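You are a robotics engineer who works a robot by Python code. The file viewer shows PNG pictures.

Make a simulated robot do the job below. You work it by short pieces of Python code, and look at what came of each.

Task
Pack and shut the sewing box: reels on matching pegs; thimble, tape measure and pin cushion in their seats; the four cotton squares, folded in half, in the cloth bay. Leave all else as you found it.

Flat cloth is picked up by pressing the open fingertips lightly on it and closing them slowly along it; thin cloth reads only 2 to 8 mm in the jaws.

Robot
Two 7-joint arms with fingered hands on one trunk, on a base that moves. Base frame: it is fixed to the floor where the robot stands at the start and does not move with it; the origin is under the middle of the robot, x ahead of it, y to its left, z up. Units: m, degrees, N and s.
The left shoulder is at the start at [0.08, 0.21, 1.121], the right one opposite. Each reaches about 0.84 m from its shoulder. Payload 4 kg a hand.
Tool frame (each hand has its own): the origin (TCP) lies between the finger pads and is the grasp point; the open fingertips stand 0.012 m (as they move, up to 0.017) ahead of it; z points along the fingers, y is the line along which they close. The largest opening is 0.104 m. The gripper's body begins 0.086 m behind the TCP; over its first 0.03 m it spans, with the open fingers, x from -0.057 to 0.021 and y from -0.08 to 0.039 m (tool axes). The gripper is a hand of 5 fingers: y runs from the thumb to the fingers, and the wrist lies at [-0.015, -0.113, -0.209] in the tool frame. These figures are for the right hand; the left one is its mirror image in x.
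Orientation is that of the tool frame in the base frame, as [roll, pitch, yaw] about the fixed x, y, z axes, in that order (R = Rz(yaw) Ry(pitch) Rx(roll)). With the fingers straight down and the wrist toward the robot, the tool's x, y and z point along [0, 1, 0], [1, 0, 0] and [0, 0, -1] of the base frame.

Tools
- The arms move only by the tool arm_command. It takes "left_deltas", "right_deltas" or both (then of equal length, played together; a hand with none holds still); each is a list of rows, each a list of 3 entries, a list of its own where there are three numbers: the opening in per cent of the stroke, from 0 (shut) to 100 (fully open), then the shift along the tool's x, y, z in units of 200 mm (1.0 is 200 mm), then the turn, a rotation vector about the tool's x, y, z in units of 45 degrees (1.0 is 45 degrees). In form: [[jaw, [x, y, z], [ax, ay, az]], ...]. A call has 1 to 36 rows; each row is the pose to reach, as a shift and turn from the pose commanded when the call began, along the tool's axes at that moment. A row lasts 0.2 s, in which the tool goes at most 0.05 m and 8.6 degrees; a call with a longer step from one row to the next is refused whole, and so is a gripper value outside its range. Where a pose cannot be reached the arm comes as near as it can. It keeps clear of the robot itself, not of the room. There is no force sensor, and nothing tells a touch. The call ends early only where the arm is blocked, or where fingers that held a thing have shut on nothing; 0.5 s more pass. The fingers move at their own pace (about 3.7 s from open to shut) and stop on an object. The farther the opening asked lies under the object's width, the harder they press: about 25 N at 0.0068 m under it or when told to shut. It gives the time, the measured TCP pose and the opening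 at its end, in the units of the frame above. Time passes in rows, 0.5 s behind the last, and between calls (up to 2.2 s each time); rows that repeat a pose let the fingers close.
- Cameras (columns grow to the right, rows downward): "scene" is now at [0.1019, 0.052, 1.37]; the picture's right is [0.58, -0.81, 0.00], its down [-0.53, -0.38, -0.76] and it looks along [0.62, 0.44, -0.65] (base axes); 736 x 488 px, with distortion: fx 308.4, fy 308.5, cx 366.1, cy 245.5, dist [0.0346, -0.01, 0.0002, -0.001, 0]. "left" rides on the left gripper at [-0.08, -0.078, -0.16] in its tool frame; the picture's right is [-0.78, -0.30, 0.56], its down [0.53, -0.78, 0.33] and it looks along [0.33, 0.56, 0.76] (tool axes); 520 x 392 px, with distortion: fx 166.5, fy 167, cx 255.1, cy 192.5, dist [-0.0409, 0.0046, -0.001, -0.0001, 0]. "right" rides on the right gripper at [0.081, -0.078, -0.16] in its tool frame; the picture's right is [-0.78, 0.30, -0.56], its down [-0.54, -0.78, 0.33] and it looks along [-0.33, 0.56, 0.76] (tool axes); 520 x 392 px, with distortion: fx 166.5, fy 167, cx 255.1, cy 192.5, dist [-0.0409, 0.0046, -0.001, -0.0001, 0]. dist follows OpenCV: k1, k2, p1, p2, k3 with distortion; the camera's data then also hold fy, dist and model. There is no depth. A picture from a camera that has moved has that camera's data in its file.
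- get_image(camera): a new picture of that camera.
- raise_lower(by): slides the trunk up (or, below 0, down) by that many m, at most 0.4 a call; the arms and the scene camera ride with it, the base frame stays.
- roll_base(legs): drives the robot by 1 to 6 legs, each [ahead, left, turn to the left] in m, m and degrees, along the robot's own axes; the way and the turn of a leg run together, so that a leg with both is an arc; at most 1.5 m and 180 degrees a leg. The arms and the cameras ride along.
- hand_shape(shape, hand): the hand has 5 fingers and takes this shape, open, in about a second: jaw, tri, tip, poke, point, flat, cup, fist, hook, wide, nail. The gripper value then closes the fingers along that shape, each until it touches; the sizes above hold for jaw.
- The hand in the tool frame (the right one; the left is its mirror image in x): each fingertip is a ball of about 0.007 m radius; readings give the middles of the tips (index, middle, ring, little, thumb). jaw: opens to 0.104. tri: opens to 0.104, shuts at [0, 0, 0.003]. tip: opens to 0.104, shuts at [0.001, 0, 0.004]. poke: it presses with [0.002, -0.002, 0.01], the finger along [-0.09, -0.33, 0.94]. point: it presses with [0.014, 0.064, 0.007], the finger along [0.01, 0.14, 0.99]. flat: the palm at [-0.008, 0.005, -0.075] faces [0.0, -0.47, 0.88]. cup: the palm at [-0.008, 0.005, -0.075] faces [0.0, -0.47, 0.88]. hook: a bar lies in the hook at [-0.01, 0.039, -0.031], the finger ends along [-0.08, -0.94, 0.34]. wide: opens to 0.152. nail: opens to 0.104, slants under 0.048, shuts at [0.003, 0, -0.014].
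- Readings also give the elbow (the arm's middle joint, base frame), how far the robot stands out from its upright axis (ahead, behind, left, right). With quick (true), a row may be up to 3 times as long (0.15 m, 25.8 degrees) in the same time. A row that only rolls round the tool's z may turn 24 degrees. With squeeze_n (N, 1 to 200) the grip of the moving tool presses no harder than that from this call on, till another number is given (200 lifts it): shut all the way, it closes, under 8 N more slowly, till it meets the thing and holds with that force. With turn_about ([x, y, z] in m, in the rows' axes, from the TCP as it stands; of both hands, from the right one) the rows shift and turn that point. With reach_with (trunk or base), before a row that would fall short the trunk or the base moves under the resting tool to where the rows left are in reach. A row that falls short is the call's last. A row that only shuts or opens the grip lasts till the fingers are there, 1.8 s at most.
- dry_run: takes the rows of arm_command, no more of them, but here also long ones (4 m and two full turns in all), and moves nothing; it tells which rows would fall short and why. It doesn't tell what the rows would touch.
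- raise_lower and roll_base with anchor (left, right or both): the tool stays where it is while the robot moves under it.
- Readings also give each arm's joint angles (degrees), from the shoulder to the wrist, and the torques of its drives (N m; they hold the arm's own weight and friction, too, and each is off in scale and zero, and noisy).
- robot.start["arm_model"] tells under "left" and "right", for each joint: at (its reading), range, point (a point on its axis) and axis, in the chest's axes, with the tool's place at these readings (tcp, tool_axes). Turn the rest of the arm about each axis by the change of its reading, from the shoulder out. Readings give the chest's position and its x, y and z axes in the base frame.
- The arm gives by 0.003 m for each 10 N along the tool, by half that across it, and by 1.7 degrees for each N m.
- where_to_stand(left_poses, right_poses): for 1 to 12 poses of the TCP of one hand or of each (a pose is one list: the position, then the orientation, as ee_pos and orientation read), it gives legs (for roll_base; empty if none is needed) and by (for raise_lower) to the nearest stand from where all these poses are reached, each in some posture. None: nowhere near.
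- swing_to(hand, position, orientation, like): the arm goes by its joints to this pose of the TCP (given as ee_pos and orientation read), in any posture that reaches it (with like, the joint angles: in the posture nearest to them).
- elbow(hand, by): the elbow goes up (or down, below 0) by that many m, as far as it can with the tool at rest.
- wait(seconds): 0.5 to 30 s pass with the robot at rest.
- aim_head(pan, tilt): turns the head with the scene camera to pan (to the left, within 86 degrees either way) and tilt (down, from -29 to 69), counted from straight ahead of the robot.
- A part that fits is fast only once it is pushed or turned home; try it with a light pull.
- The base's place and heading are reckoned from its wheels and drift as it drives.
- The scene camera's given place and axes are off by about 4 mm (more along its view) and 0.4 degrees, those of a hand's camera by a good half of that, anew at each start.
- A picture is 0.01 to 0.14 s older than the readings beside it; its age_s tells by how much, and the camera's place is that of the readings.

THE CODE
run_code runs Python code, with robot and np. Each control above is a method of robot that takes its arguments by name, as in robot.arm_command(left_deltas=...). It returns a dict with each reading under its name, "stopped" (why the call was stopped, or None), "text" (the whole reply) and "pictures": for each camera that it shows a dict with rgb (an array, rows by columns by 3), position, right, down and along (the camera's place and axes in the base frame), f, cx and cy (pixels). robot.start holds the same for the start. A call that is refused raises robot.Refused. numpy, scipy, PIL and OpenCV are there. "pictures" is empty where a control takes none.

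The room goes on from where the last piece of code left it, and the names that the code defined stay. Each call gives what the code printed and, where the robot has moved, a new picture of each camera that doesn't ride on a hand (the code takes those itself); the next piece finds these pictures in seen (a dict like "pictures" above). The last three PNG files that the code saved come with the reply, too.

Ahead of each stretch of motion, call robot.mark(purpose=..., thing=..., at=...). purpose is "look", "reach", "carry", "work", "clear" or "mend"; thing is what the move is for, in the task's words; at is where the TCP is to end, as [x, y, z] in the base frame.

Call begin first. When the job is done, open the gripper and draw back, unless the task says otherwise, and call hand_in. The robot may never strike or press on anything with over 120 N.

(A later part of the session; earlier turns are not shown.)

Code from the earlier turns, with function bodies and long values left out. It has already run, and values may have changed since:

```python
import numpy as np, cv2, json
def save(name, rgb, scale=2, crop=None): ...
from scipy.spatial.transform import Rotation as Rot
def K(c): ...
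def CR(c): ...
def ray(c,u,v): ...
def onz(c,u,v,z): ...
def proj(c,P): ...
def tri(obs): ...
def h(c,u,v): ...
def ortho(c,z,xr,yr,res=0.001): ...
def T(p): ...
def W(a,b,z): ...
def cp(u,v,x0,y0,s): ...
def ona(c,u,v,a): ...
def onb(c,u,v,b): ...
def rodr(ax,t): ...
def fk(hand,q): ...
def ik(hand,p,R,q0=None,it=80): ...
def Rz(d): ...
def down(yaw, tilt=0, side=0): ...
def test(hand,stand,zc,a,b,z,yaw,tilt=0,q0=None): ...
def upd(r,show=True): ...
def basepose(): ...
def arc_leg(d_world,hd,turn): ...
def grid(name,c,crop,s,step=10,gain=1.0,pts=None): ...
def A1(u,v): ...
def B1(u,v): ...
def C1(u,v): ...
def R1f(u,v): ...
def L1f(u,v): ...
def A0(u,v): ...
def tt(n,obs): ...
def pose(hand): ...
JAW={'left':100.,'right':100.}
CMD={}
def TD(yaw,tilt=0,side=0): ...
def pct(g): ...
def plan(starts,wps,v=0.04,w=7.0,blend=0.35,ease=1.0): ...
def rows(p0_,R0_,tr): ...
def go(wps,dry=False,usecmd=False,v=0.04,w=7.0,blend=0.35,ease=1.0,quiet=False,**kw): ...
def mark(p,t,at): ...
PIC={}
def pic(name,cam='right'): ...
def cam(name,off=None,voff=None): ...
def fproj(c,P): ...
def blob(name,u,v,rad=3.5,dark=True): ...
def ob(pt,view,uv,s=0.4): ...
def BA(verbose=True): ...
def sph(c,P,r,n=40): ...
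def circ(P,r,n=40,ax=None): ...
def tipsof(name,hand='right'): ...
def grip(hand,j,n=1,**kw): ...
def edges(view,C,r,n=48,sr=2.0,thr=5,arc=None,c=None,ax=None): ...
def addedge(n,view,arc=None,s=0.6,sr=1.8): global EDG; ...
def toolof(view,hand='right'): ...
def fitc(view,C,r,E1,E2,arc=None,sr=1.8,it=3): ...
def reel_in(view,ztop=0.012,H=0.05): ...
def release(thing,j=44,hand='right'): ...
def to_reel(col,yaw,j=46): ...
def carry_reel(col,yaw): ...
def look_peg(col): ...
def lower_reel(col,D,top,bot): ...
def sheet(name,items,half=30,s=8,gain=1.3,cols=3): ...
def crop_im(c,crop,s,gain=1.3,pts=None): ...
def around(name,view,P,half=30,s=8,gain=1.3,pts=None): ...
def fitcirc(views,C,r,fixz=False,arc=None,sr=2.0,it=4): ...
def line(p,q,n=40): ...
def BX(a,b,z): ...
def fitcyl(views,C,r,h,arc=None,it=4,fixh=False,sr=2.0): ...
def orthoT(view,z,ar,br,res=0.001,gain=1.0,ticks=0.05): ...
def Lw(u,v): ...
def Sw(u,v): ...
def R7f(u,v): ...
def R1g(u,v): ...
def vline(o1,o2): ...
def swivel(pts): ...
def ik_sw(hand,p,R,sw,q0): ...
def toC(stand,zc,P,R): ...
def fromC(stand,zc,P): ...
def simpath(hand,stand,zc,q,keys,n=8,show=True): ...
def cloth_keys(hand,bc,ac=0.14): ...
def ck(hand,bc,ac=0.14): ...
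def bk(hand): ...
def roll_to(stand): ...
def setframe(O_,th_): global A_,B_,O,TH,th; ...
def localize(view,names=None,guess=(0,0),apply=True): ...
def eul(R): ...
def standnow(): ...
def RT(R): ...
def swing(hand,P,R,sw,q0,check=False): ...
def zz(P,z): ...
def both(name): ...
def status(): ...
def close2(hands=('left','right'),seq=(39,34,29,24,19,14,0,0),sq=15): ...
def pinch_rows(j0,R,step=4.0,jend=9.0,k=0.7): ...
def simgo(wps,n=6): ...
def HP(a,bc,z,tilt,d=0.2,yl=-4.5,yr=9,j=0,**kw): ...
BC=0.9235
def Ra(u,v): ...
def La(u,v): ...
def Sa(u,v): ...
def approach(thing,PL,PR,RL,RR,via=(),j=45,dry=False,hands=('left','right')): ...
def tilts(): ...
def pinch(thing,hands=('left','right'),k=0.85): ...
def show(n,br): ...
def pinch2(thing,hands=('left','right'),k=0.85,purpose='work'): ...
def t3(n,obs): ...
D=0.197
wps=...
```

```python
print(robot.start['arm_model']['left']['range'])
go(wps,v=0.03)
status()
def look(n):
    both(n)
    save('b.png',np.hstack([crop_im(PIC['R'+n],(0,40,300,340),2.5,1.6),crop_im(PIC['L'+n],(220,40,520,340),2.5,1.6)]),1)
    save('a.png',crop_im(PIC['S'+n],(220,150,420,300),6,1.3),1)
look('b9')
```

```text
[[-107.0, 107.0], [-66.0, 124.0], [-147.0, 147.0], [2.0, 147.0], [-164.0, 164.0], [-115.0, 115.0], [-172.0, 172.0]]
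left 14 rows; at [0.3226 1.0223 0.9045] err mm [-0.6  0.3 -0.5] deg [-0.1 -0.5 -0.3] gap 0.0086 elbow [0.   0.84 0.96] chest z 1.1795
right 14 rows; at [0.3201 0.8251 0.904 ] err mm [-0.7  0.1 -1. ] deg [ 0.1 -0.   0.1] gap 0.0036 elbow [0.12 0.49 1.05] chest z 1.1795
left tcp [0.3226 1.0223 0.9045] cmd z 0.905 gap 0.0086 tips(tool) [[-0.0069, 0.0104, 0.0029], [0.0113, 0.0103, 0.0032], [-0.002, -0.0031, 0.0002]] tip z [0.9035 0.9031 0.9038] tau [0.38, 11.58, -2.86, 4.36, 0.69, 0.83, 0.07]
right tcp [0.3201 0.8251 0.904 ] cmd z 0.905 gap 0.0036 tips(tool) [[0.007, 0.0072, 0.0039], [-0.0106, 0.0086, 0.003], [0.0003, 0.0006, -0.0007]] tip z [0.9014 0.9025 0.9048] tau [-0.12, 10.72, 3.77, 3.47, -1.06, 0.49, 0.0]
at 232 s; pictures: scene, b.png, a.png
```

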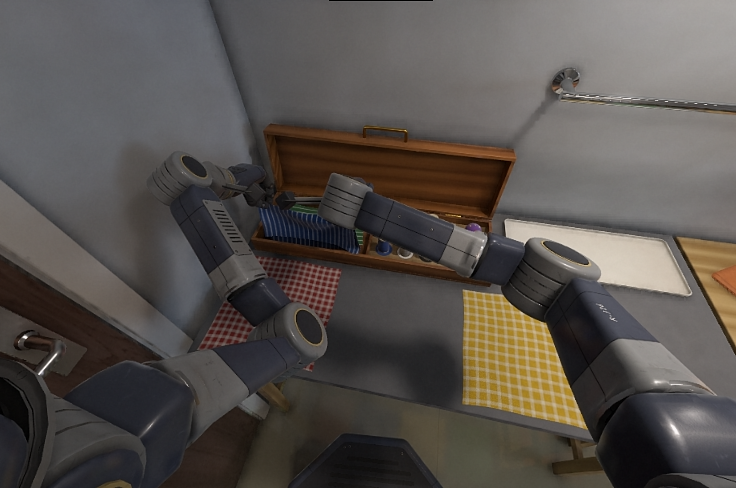

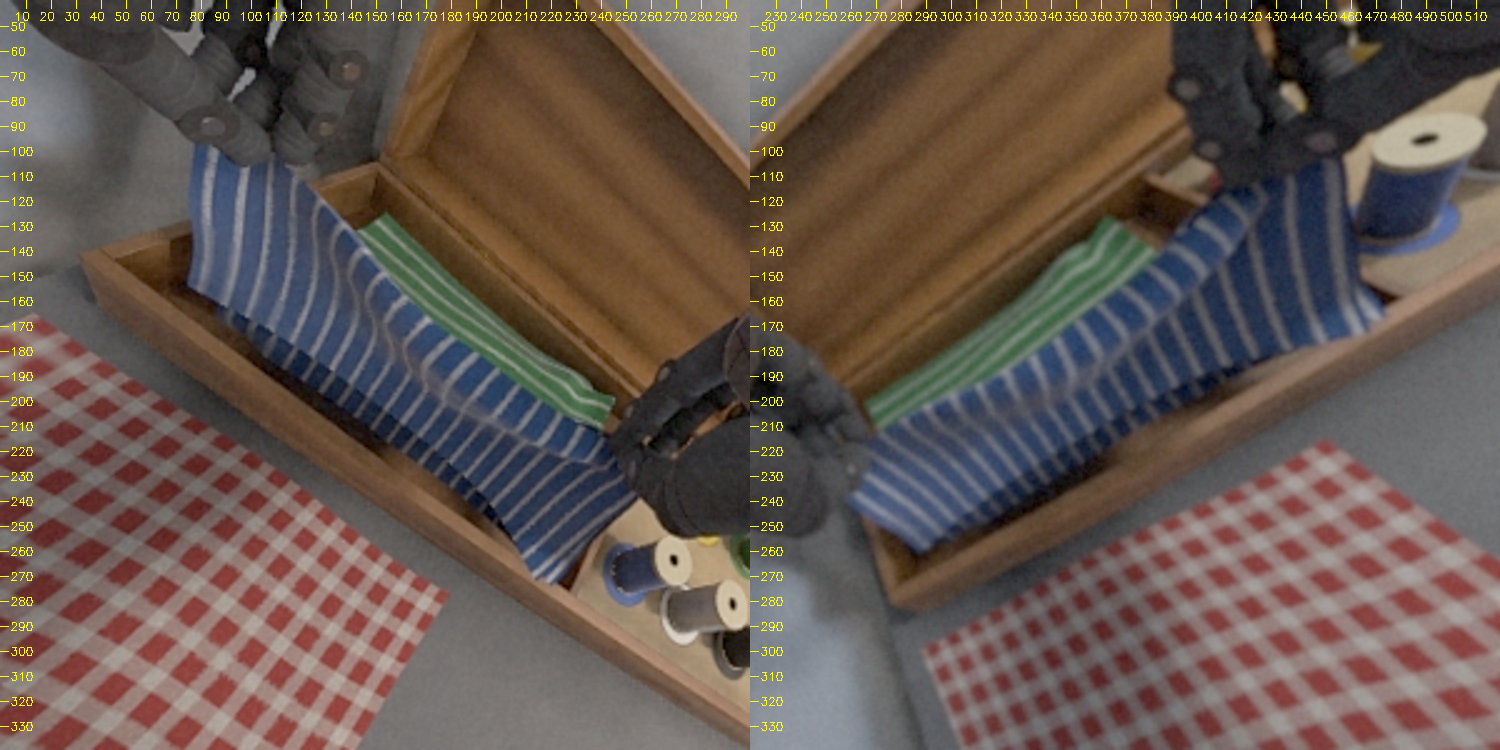

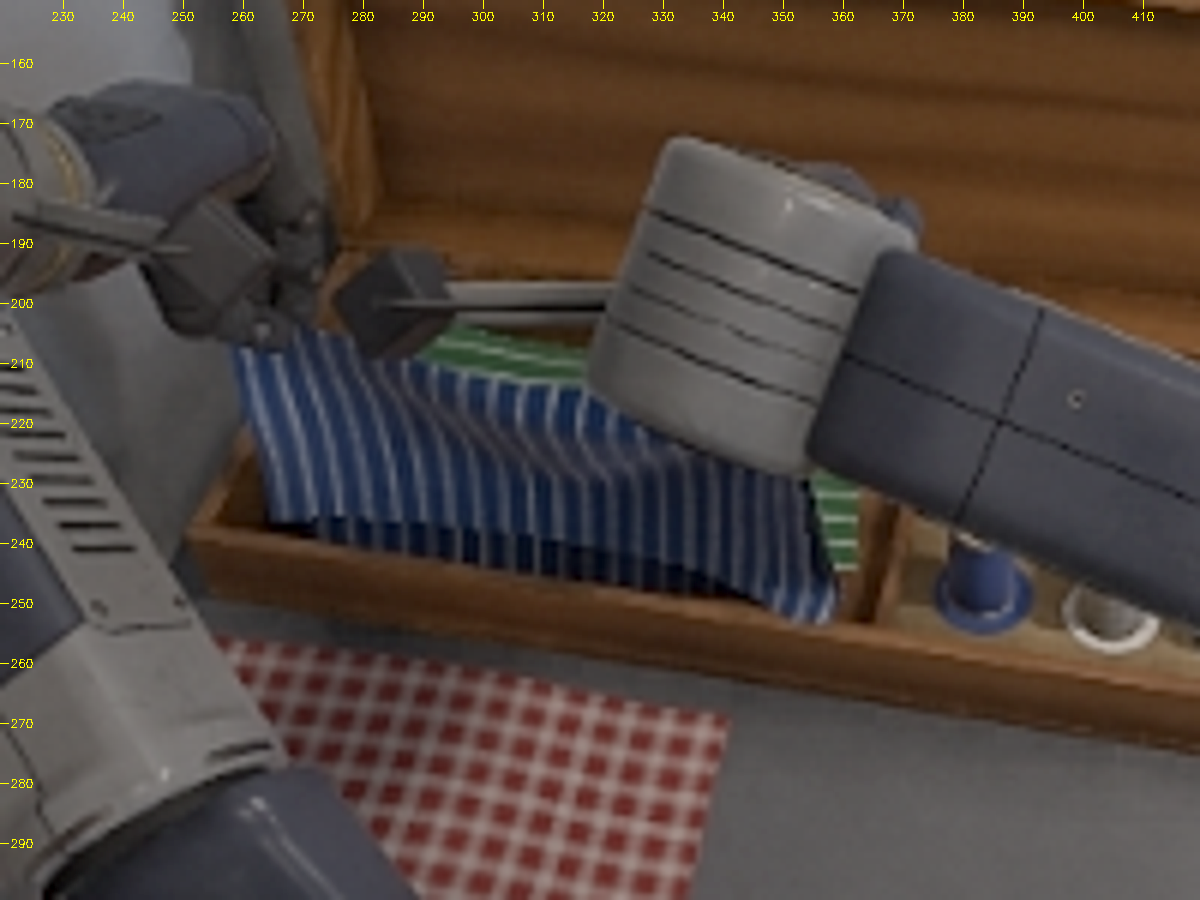

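```python
wps=[HP(0.326,BC,0.886,11,d=D),HP(0.352,BC,0.864,11,d=D),HP(0.392,BC,0.834,11,d=D),HP(0.42,BC,0.807,11,d=D)]
go(wps,v=0.018)
status()
look('b10')
```

```text
left 9 rows; at [0.4218 1.0217 0.8064] err mm [ 0.5 -0.3 -0.6] deg [0.2 0.  0.4] gap 0.0086 elbow [0.03 0.87 0.98] chest z 1.1803
right 9 rows; at [0.4192 0.8249 0.8066] err mm [ 0.4 -0.1 -0.4] deg [ 0.2 -0.1  0.1] gap 0.0036 elbow [0.11 0.54 1.04] chest z 1.1803
left tcp [0.4218 1.0217 0.8064] cmd z 0.807 gap 0.0086 tips(tool) [[-0.0069, 0.0104, 0.0029], [0.0113, 0.0103, 0.0032], [-0.002, -0.0031, 0.0002]] tip z [0.8055 0.8052 0.8056] tau [-0.04, 13.26, -2.04, 5.38, 0.74, 0.77, 0.02]
right tcp [0.4192 0.8249 0.8066] cmd z 0.807 gap 0.0036 tips(tool) [[0.007, 0.0072, 0.0039], [-0.0106, 0.0086, 0.003], [0.0003, 0.0006, -0.0007]] tip z [0.8041 0.8053 0.8074] tau [0.26, 12.41, 2.08, 4.33, -0.91, 0.59, 0.06]
at 235 s; pictures: scene, b.png, a.png
```

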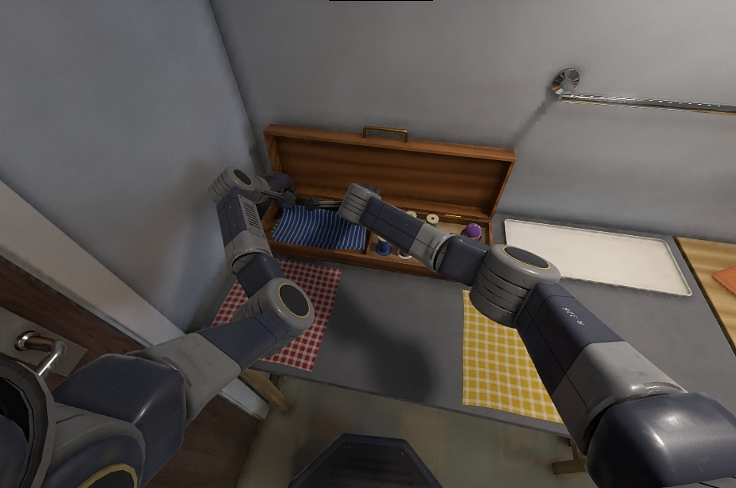

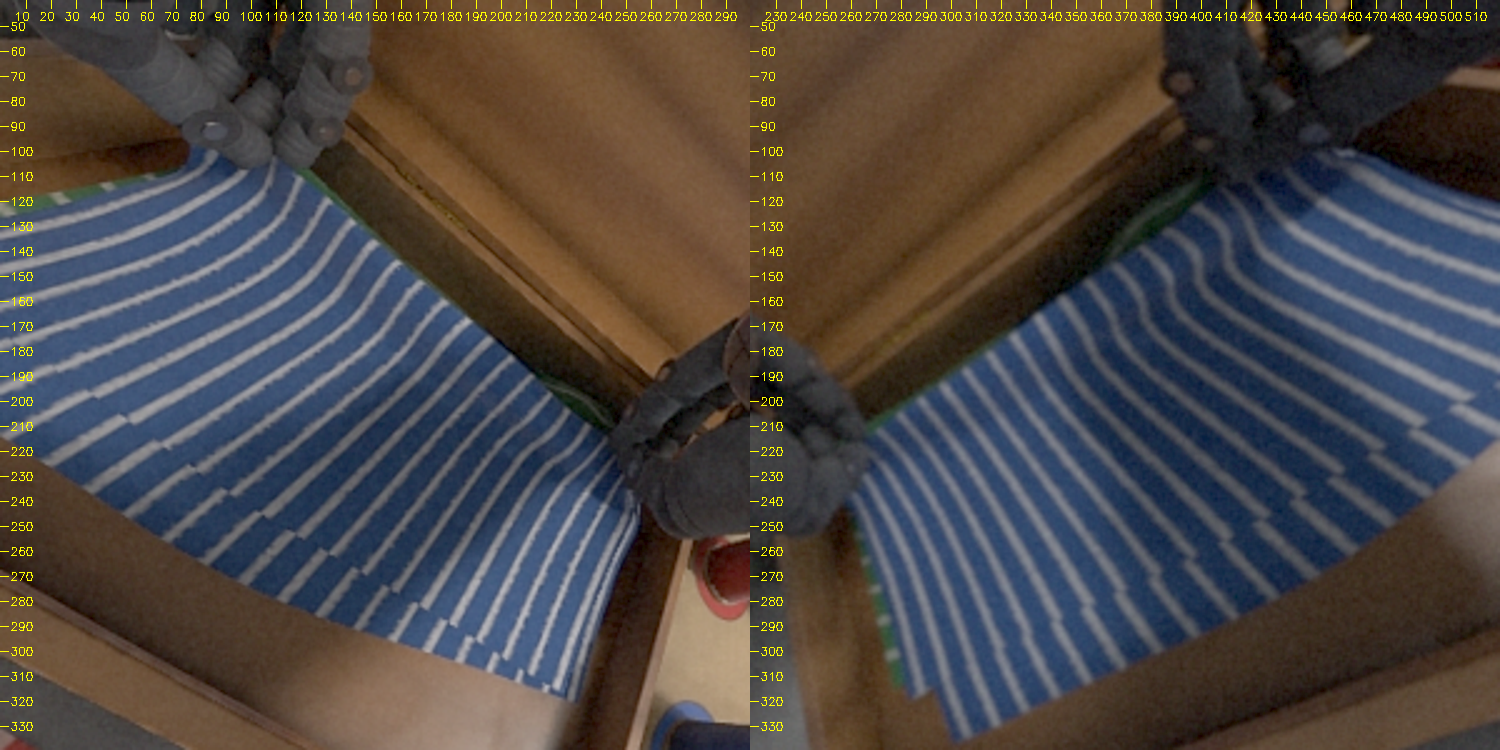

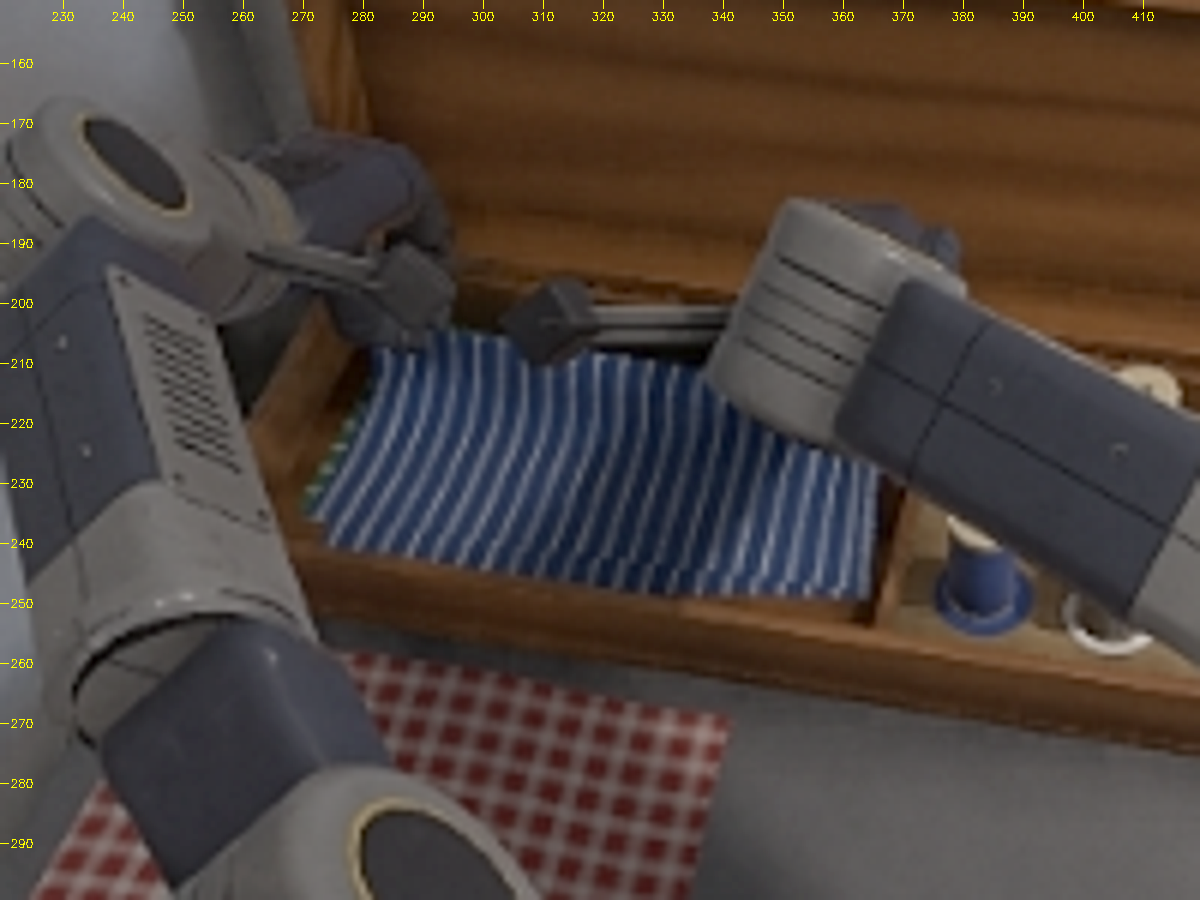

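```python
save('c.png',np.vstack([orthoT(v+'b10',0.774,(0.27,0.48),(0.76,1.10),0.0005,1.6) for v in 'RL']),1)
PL=W(0.139,0.514,0.7690);PR=W(0.137,0.313,0.7692)
for yl,yr in((-12,1),(-10,3)):
    RL=TD(yl,1.4);RR=TD(yr,0.65)
    print(yl,yr)
    simgo([HP(0.42,BC,0.835,11,d=D),HP(0.34,BC-0.01,0.885,10,d=D),HP(0.20,0.75,0.885,6,d=0.2),dict(left=(zz(PL,0.83),RL,45),right=(zz(PR,0.83),RR,45)),dict(left=(PL,RL,45),right=(PR,RR,45))])
```

```text
-12 1
   l [0.421 1.022 0.835] q [ -8.  51.  48.  55.  -2. -58. -49.] e 0.0001 elb [0.03 0.87 0.98] wr [0.27 1.05 1.02] sw -38 minz 0.98 maxb 0.87
   l [0.341 1.012 0.885] q [-16.  43.  50.  82.  -0. -77. -46.] e 0.0 elb [0.   0.84 0.95] wr [0.19 1.04 1.07] sw -33 minz 0.95 maxb 0.86
   l [0.201 0.85  0.885] q [-56.  15.  52. 118.  -5. -84. -12.] e 0.0002 elb [-0.16  0.83  0.89] wr [0.07 0.88 1.08] sw -13 minz 0.93 maxb 0.83
   l [0.139 0.514 0.83 ] q [-84.  33.  32.  82. -38. -77.  32.] e 0.0002 elb [-0.17  0.75  0.92] wr [0.03 0.55 1.04] sw -17 minz 9 maxb 0.84
   l [0.139 0.514 0.769] q [-85.  28.  32.  75. -38. -68.  38.] e 0.0 elb [-0.18  0.77  0.91] wr [0.03 0.55 0.98] sw -17 minz 9 maxb 0.77
   r [0.419 0.825 0.835] q [-11.  65. -71.  41.  18. -53.  63.] e 0.0002 elb [0.11 0.53 1.05] wr [0.27 0.79 1.02] sw -64 minz 1.04 maxb 0.54
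   r [0.339 0.815 0.885] q [ -2.  63. -73.  69.  16. -73.  67.] e 0.0001 elb [0.11 0.49 1.04] wr [0.19 0.78 1.07] sw -61 minz 1.04 maxb 0.52
   r [0.199 0.65  0.885] q [ 39.  47. -91. 117.  11. -89.  62.] e 0.0002 elb [0.02 0.34 0.98] wr [0.07 0.61 1.08] sw -52 minz 0.98 maxb 0.46
   r [0.137 0.313 0.83 ] q [ 104.   90. -126.  116.   42.  -26.   45.] e 0.0002 elb [-0.21  0.18  1.19] wr [0.02 0.3  1.04] sw -110 minz 0.98 maxb 0.29
   r [0.137 0.313 0.769] q [ 104.   79. -131.  108.   31.  -24.   46.] e 0.0002 elb [-0.21  0.18  1.13] wr [0.02 0.3  0.98] sw -106 minz 9 maxb 0.18
-10 3
   l [0.421 1.022 0.835] q [ -8.  51.  48.  55.  -2. -58. -49.] e 0.0001 elb [0.03 0.87 0.98] wr [0.27 1.05 1.02] sw -38 minz 0.98 maxb 0.87
   l [0.341 1.012 0.885] q [-16.  43.  50.  82.  -0. -77. -46.] e 0.0 elb [0.   0.84 0.95] wr [0.19 1.04 1.07] sw -33 minz 0.95 maxb 0.86
   l [0.201 0.85  0.885] q [-56.  15.  52. 118.  -5. -84. -12.] e 0.0002 elb [-0.16  0.83  0.89] wr [0.07 0.88 1.08] sw -13 minz 0.93 maxb 0.83
   l [0.139 0.514 0.83 ] q [-85.  33.  32.  81. -40. -77.  35.] e 0.0002 elb [-0.17  0.74  0.92] wr [0.02 0.55 1.04] sw -18 minz 9 maxb 0.84
   l [0.139 0.514 0.769] q [-85.  29.  32.  74. -39. -69.  41.] e 0.0 elb [-0.18  0.76  0.91] wr [0.02 0.55 0.98] sw -17 minz 9 maxb 0.76
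   r [0.419 0.825 0.835] q [-11.  65. -71.  41.  18. -53.  63.] e 0.0002 elb [0.11 0.53 1.05] wr [0.27 0.79 1.02] sw -64 minz 1.04 maxb 0.54
   r [0.339 0.815 0.885] q [ -2.  63. -73.  69.  16. -73.  67.] e 0.0001 elb [0.11 0.49 1.04] wr [0.19 0.78 1.07] sw -61 minz 1.04 maxb 0.52
   r [0.199 0.65  0.885] q [ 39.  47. -91. 117.  11. -89.  62.] e 0.0002 elb [0.02 0.34 0.98] wr [0.07 0.61 1.08] sw -52 minz 0.98 maxb 0.46
   r [0.137 0.313 0.83 ] q [ 104.   90. -126.  115.   45.  -24.   41.] e 0.0002 elb [-0.21  0.18  1.19] wr [0.02 0.29 1.04] sw -111 minz 0.98 maxb 0.29
   r [0.137 0.313 0.769] q [ 104.   79. -131.  107.   34.  -23.   41.] e 0.0002 elb [-0.21  0.18  1.13] wr [0.02 0.29 0.98] sw -107 minz 9 maxb 0.18
at 235 s; pictures: c.png
```

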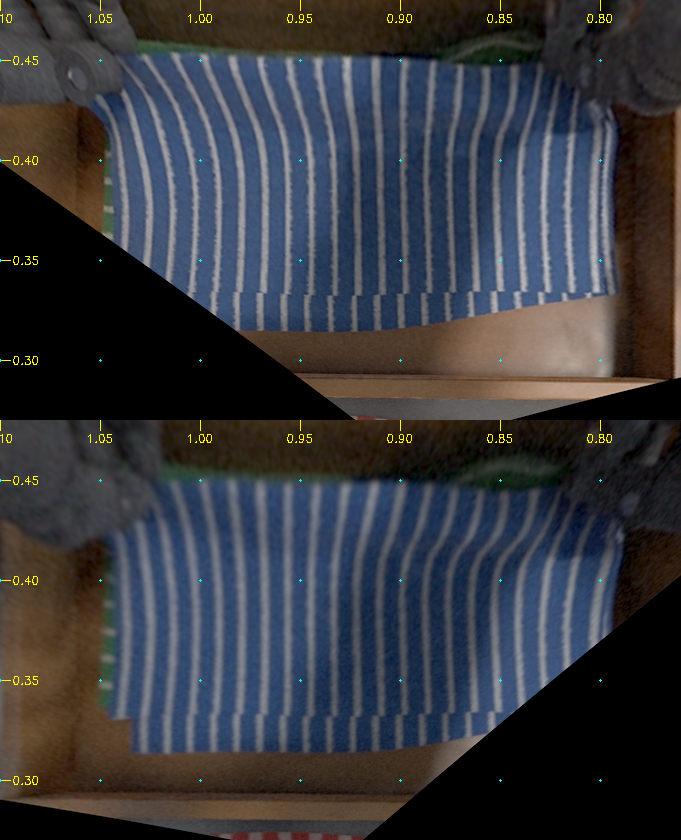

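```python
save('c.png',np.hstack([orthoT(v,0.762,(-0.02,0.30),(0.79,1.13),0.0007,1.3) for v in ('Lb8','Rb8','Sb8')]),1)
RR=TD(6,0.7);PR=W(0.142,0.860,0.7692)
LW=(W(0.19,1.035,0.865),TD(-4.5,6),45)
wps=[HP(0.42,BC,0.835,11,d=D,j=20),HP(0.36,BC,0.872,10,d=D,j=36),
     dict(left=(W(0.26,1.03,0.885),TD(-4.5,8),45),right=(W(0.22,0.84,0.86),TD(8,4),45)),
     dict(left=LW,right=(zz(PR,0.815),RR,45),v=0.03),dict(left=LW,right=(zz(PR,0.782),RR,45),v=0.018)]
simgo(wps)
```

```text
l [0.421 1.022 0.835] q [ -8.  51.  48.  55.  -2. -58. -49.] e 0.0001 elb [0.03 0.87 0.98] wr [0.27 1.05 1.02] sw -38 minz 0.98 maxb 0.87
   l [0.361 1.022 0.872] q [-13.  45.  50.  75.  -1. -73. -47.] e 0.0 elb [0.01 0.85 0.96] wr [0.21 1.05 1.06] sw -34 minz 0.96 maxb 0.86
   l [0.26  1.03  0.885] q [-17.  35.  54.  98.   5. -88. -48.] e 0.0 elb [-0.03  0.84  0.93] wr [0.12 1.06 1.08] sw -29 minz 0.93 maxb 0.85
   l [0.19  1.035 0.865] q [-20.  24.  60. 108.  12. -92. -49.] e 0.0001 elb [-0.08  0.85  0.9 ] wr [0.06 1.06 1.06] sw -22 minz 0.91 maxb 0.85
   l [0.19  1.035 0.865] q [-20.  24.  60. 108.  12. -92. -49.] e 0.0001 elb [-0.08  0.85  0.9 ] wr [0.06 1.06 1.06] sw -22 minz 9 maxb 0.85
   r [0.419 0.825 0.835] q [-11.  65. -71.  41.  18. -53.  63.] e 0.0002 elb [0.11 0.53 1.05] wr [0.27 0.79 1.02] sw -64 minz 1.04 maxb 0.54
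   r [0.359 0.825 0.872] q [ -5.  63. -72.  61.  17. -68.  66.] e 0.0001 elb [0.11 0.5  1.04] wr [0.21 0.79 1.06] sw -62 minz 1.04 maxb 0.53
   r [0.22 0.84 0.86] q [ -7.  57. -75.  81.  14. -88.  77.] e 0.0 elb [0.1  0.51 1.01] wr [0.1  0.81 1.06] sw -57 minz 1.01 maxb 0.51
   r [0.142 0.86  0.815] q [-15.  51. -77.  81.  12. -93.  87.] e 0.0 elb [0.07 0.54 0.99] wr [0.03 0.83 1.02] sw -54 minz 0.99 maxb 0.54
   r [0.142 0.86  0.782] q [-15.  48. -79.  77.   9. -89.  89.] e 0.0001 elb [0.06 0.53 0.98] wr [0.03 0.83 0.99] sw -54 minz 0.98 maxb 0.54
at 235 s; pictures: c.png
```

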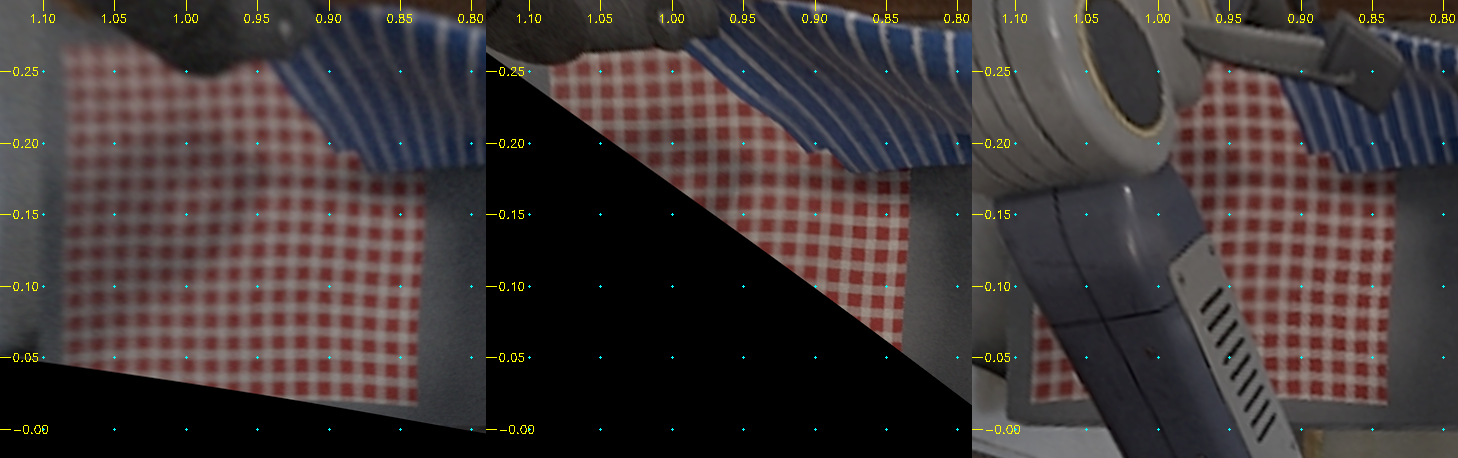

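```python
mark('clear','blue cotton square',W(0.36,BC,0.872))
p_l,R_l=CMD['left'];p_r,R_r=CMD['right']
go([dict(left=(p_l,R_l,20),right=(p_r,R_r,20),n=4),HP(0.42,BC,0.835,11,d=D,j=22,v=0.012),HP(0.36,BC,0.872,10,d=D,j=36,v=0.03)],usecmd=True)
look('b11')
save('c.png',np.vstack([orthoT(v+'b11',0.775,(0.27,0.48),(0.76,1.10),0.0005,1.6) for v in 'RL']),1)
```

```text
left 10 rows; at [0.3611 1.0213 0.8715] err mm [-0.1 -0.7 -0.5] deg [-0.2  0.1  0.2] gap 0.0364 elbow [0.01 0.85 0.96] chest z 1.179
right 10 rows; at [0.3589 0.8242 0.8717] err mm [ 0.2 -0.8 -0.3] deg [-0.1 -0.   0.2] gap 0.0378 elbow [0.12 0.5  1.04] chest z 1.179
at 238 s; pictures: scene, b.png, a.png, c.png
```

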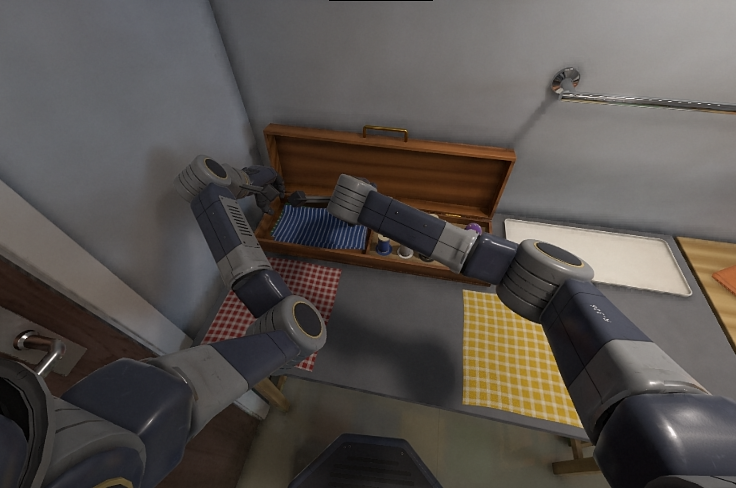

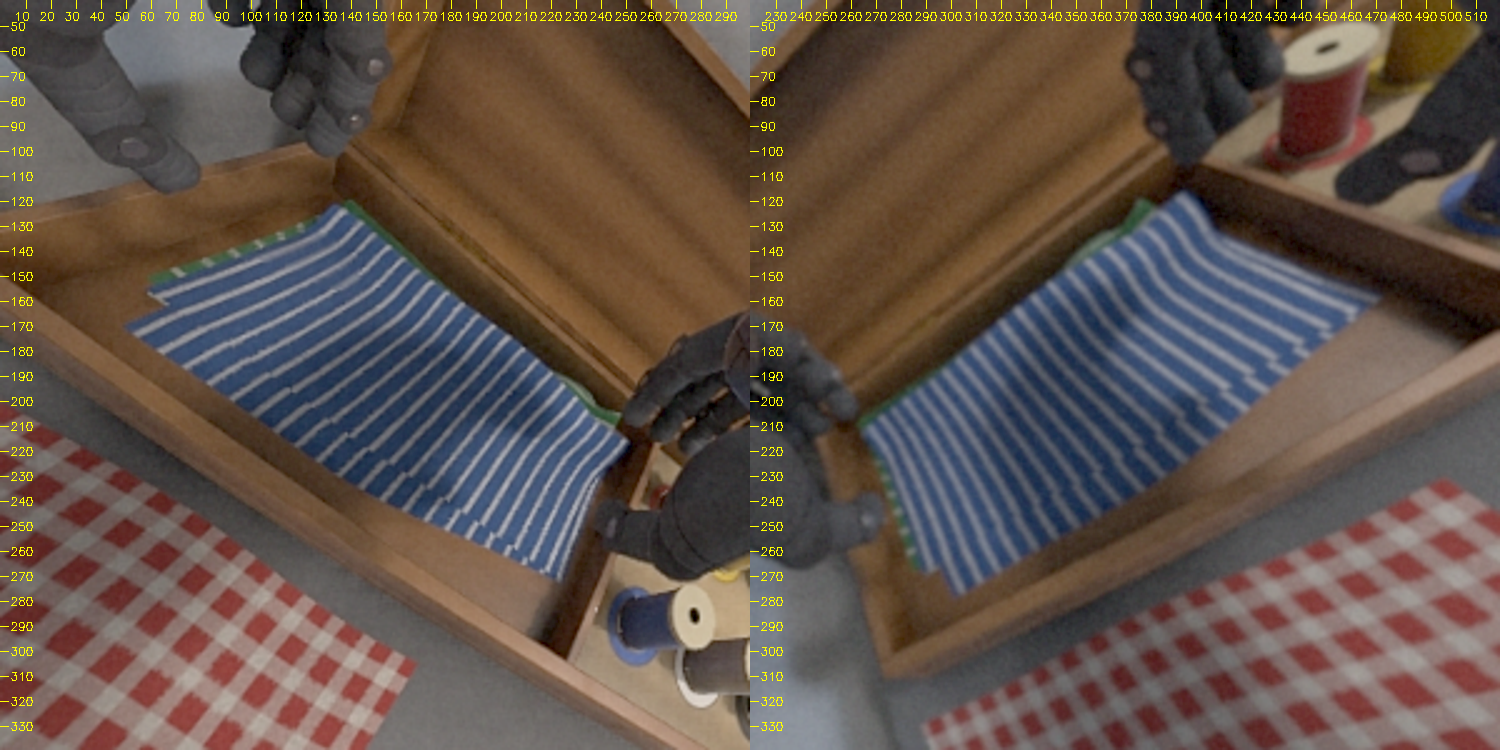

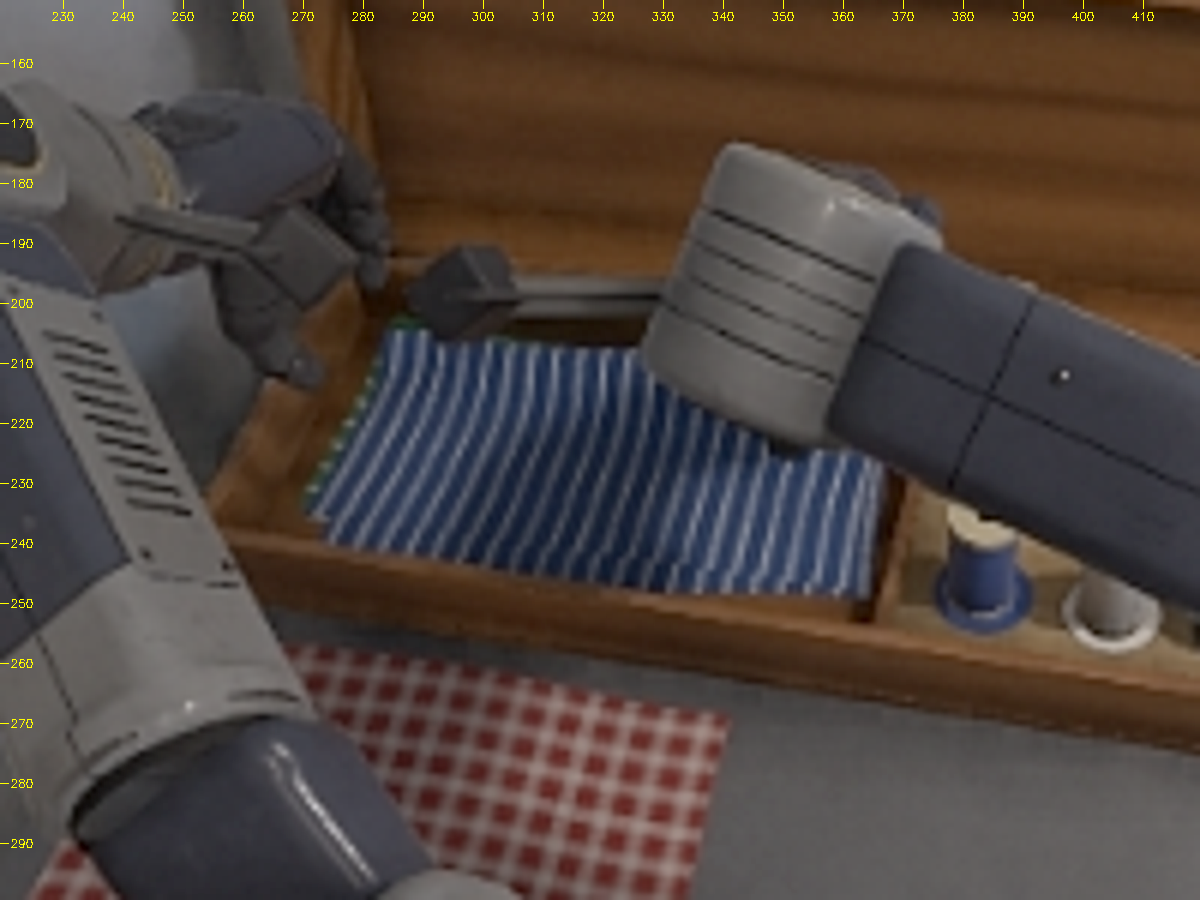

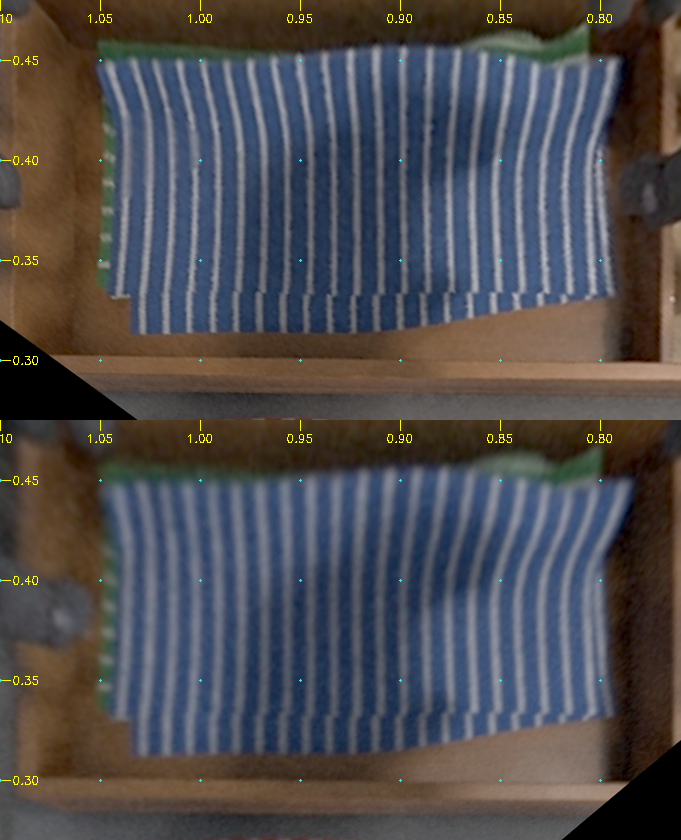

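```python
LW=(W(0.22,1.025,0.865),TD(-4.5,6),45)
wps=[dict(left=(W(0.28,1.025,0.878),TD(-4.5,8),45),right=(W(0.23,0.84,0.86),TD(8,4),45)),
     dict(left=LW,right=(zz(PR,0.815),RR,45),v=0.03),dict(left=LW,right=(zz(PR,0.782),RR,45),v=0.018)]
mark('reach','red cotton square',PR)
go(wps,usecmd=True)
go([dict(right=(PR,RR,45))],v=0.005,ease=0.6,usecmd=True)
status();tilts()
show('r1',(0.79,1.13))
```

```text
left 10 rows; at [0.22   1.0254 0.8653] err mm [0.  0.4 0.3] deg [-0.2 -0.   0.1] gap 0.0454 elbow [-0.07  0.84  0.91] chest z 1.1798
right 10 rows; at [0.1412 0.8595 0.7817] err mm [-0.8 -0.5 -0.3] deg [ 0.2 -0.3 -0.1] gap 0.0464 elbow [0.07 0.53 0.98] chest z 1.1798
right 4 rows; at [0.1419 0.8599 0.7719] err mm [-0.1 -0.1  2.7] deg [ 0.2 -0.1 -0.1] gap 0.0464 elbow [0.06 0.53 0.98] chest z 1.1799
left tcp [0.22   1.0252 0.8656] cmd z 0.865 gap 0.0454 tips(tool) [[-0.0059, 0.0295, 0.004], [0.0114, 0.0299, 0.0039], [0.0008, -0.0309, 0.0037]] tip z [0.8648 0.865  0.8586] tau [0.19, 6.76, -1.49, 4.24, 0.73, 0.76, 0.06]
right tcp [0.1419 0.8599 0.7719] cmd z 0.7692 gap 0.0464 tips(tool) [[0.0065, 0.0307, 0.0037], [-0.011, 0.0298, 0.0045], [0.0004, -0.0308, 0.0015]] tip z [0.7685 0.7677 0.7701] tau [0.2, 7.03, 2.36, 2.87, -0.55, 0.06, -0.1]
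left tilt 6.2 side 0.0 [-21.6, 28.4, 58.7, 103.9, 7.8, -89.5, -48.3]
right tilt 0.5 side -0.1 [-14.9, 48.7, -81.0, 76.4, 10.3, -87.0, 89.9]
at 241 s; pictures: scene, c.png, b.png
```

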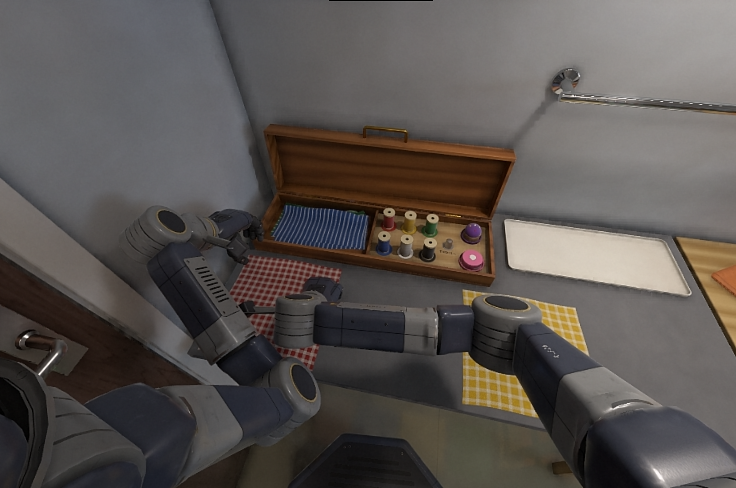

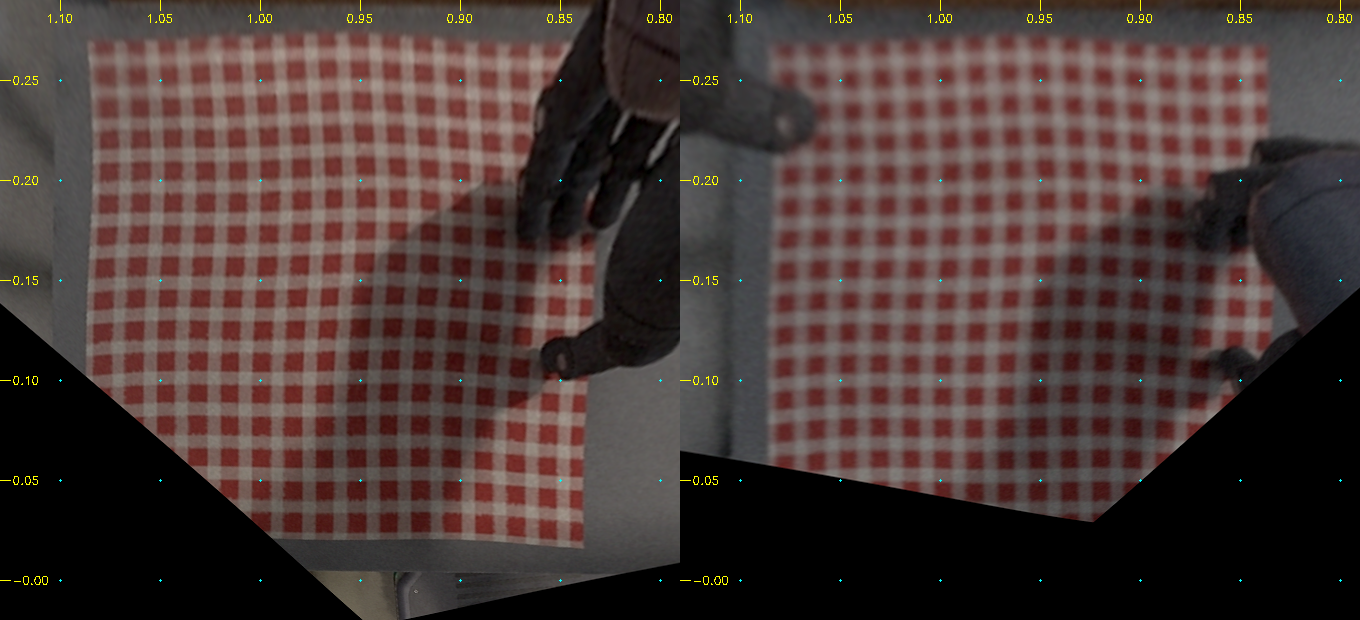

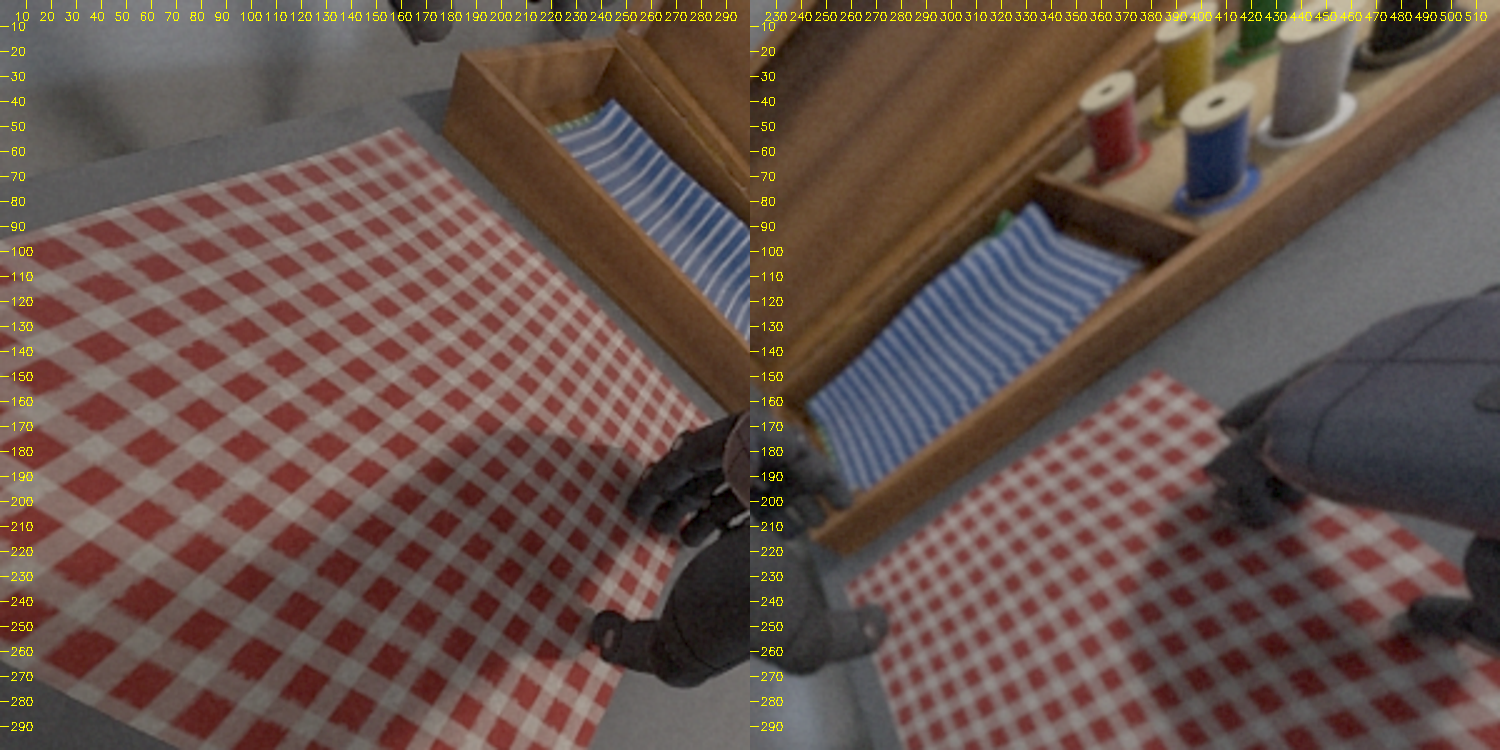

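```python
def close_part(hands,j1,k=0.85,step=4.0,dtilt=None,dz=0.0,last=False):
    d={}
    for h_ in hands:
        p_,R_=CMD[h_];j0=JAW[h_]
        js=list(np.arange(j0-step,max(j1,9)-0.01,-step))+([0.,0.] if j1==0 else [])
        y=R_[:,1].copy();y[2]=0;y/=np.linalg.norm(y);rw=[]
        dt=0 if dtilt is None else dtilt.get(h_,0)
        Rn=R_@Rot.from_rotvec([-np.radians(dt),0,0]).as_matrix()
        if dt: assert (Rn[2,1]-R_[2,1])*dt>0
        for j in js:
            dv=y*k*(j0-max(j,4))*0.00104/2+np.array([0,0,dz])
            rw.append([float(j),[float(x) for x in R_.T@dv/0.2],[-dt/45.,0,0]])
        d[h_+'_deltas']=rw;CMD[h_]=(p_+dv,Rn);JAW[h_]=float(js[-1])
    upd(robot.arm_command(**d,squeeze_n=15));status();tilts()
mark('work','red cotton square',W(0.16,0.86,0.7692))
close_part(('right',),33)
show('r2',(0.79,1.13))
```

```text
left tcp [0.22   1.0252 0.8655] cmd z 0.865 gap 0.0454 tips(tool) [[-0.0059, 0.0295, 0.004], [0.0114, 0.0299, 0.0039], [0.0008, -0.0309, 0.0037]] tip z [0.8647 0.8649 0.8585] tau [-0.03, 6.99, -1.49, 4.82, 0.7, 0.71, 0.05]
right tcp [0.1472 0.86   0.7705] cmd z 0.7692 gap 0.0256 tips(tool) [[0.0063, 0.0166, 0.0031], [-0.0103, 0.0204, 0.0032], [0.0001, -0.0096, 0.0005]] tip z [0.7676 0.7676 0.7699] tau [-0.33, 7.43, 2.4, 4.38, -0.39, -0.17, 0.01]
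left tilt 6.2 side 0.0 [-21.6, 28.4, 58.7, 103.9, 7.8, -89.5, -48.2]
right tilt 0.7 side -0.2 [-14.9, 48.9, -80.9, 75.6, 10.3, -86.3, 89.4]
at 243 s; pictures: scene, c.png, b.png
```

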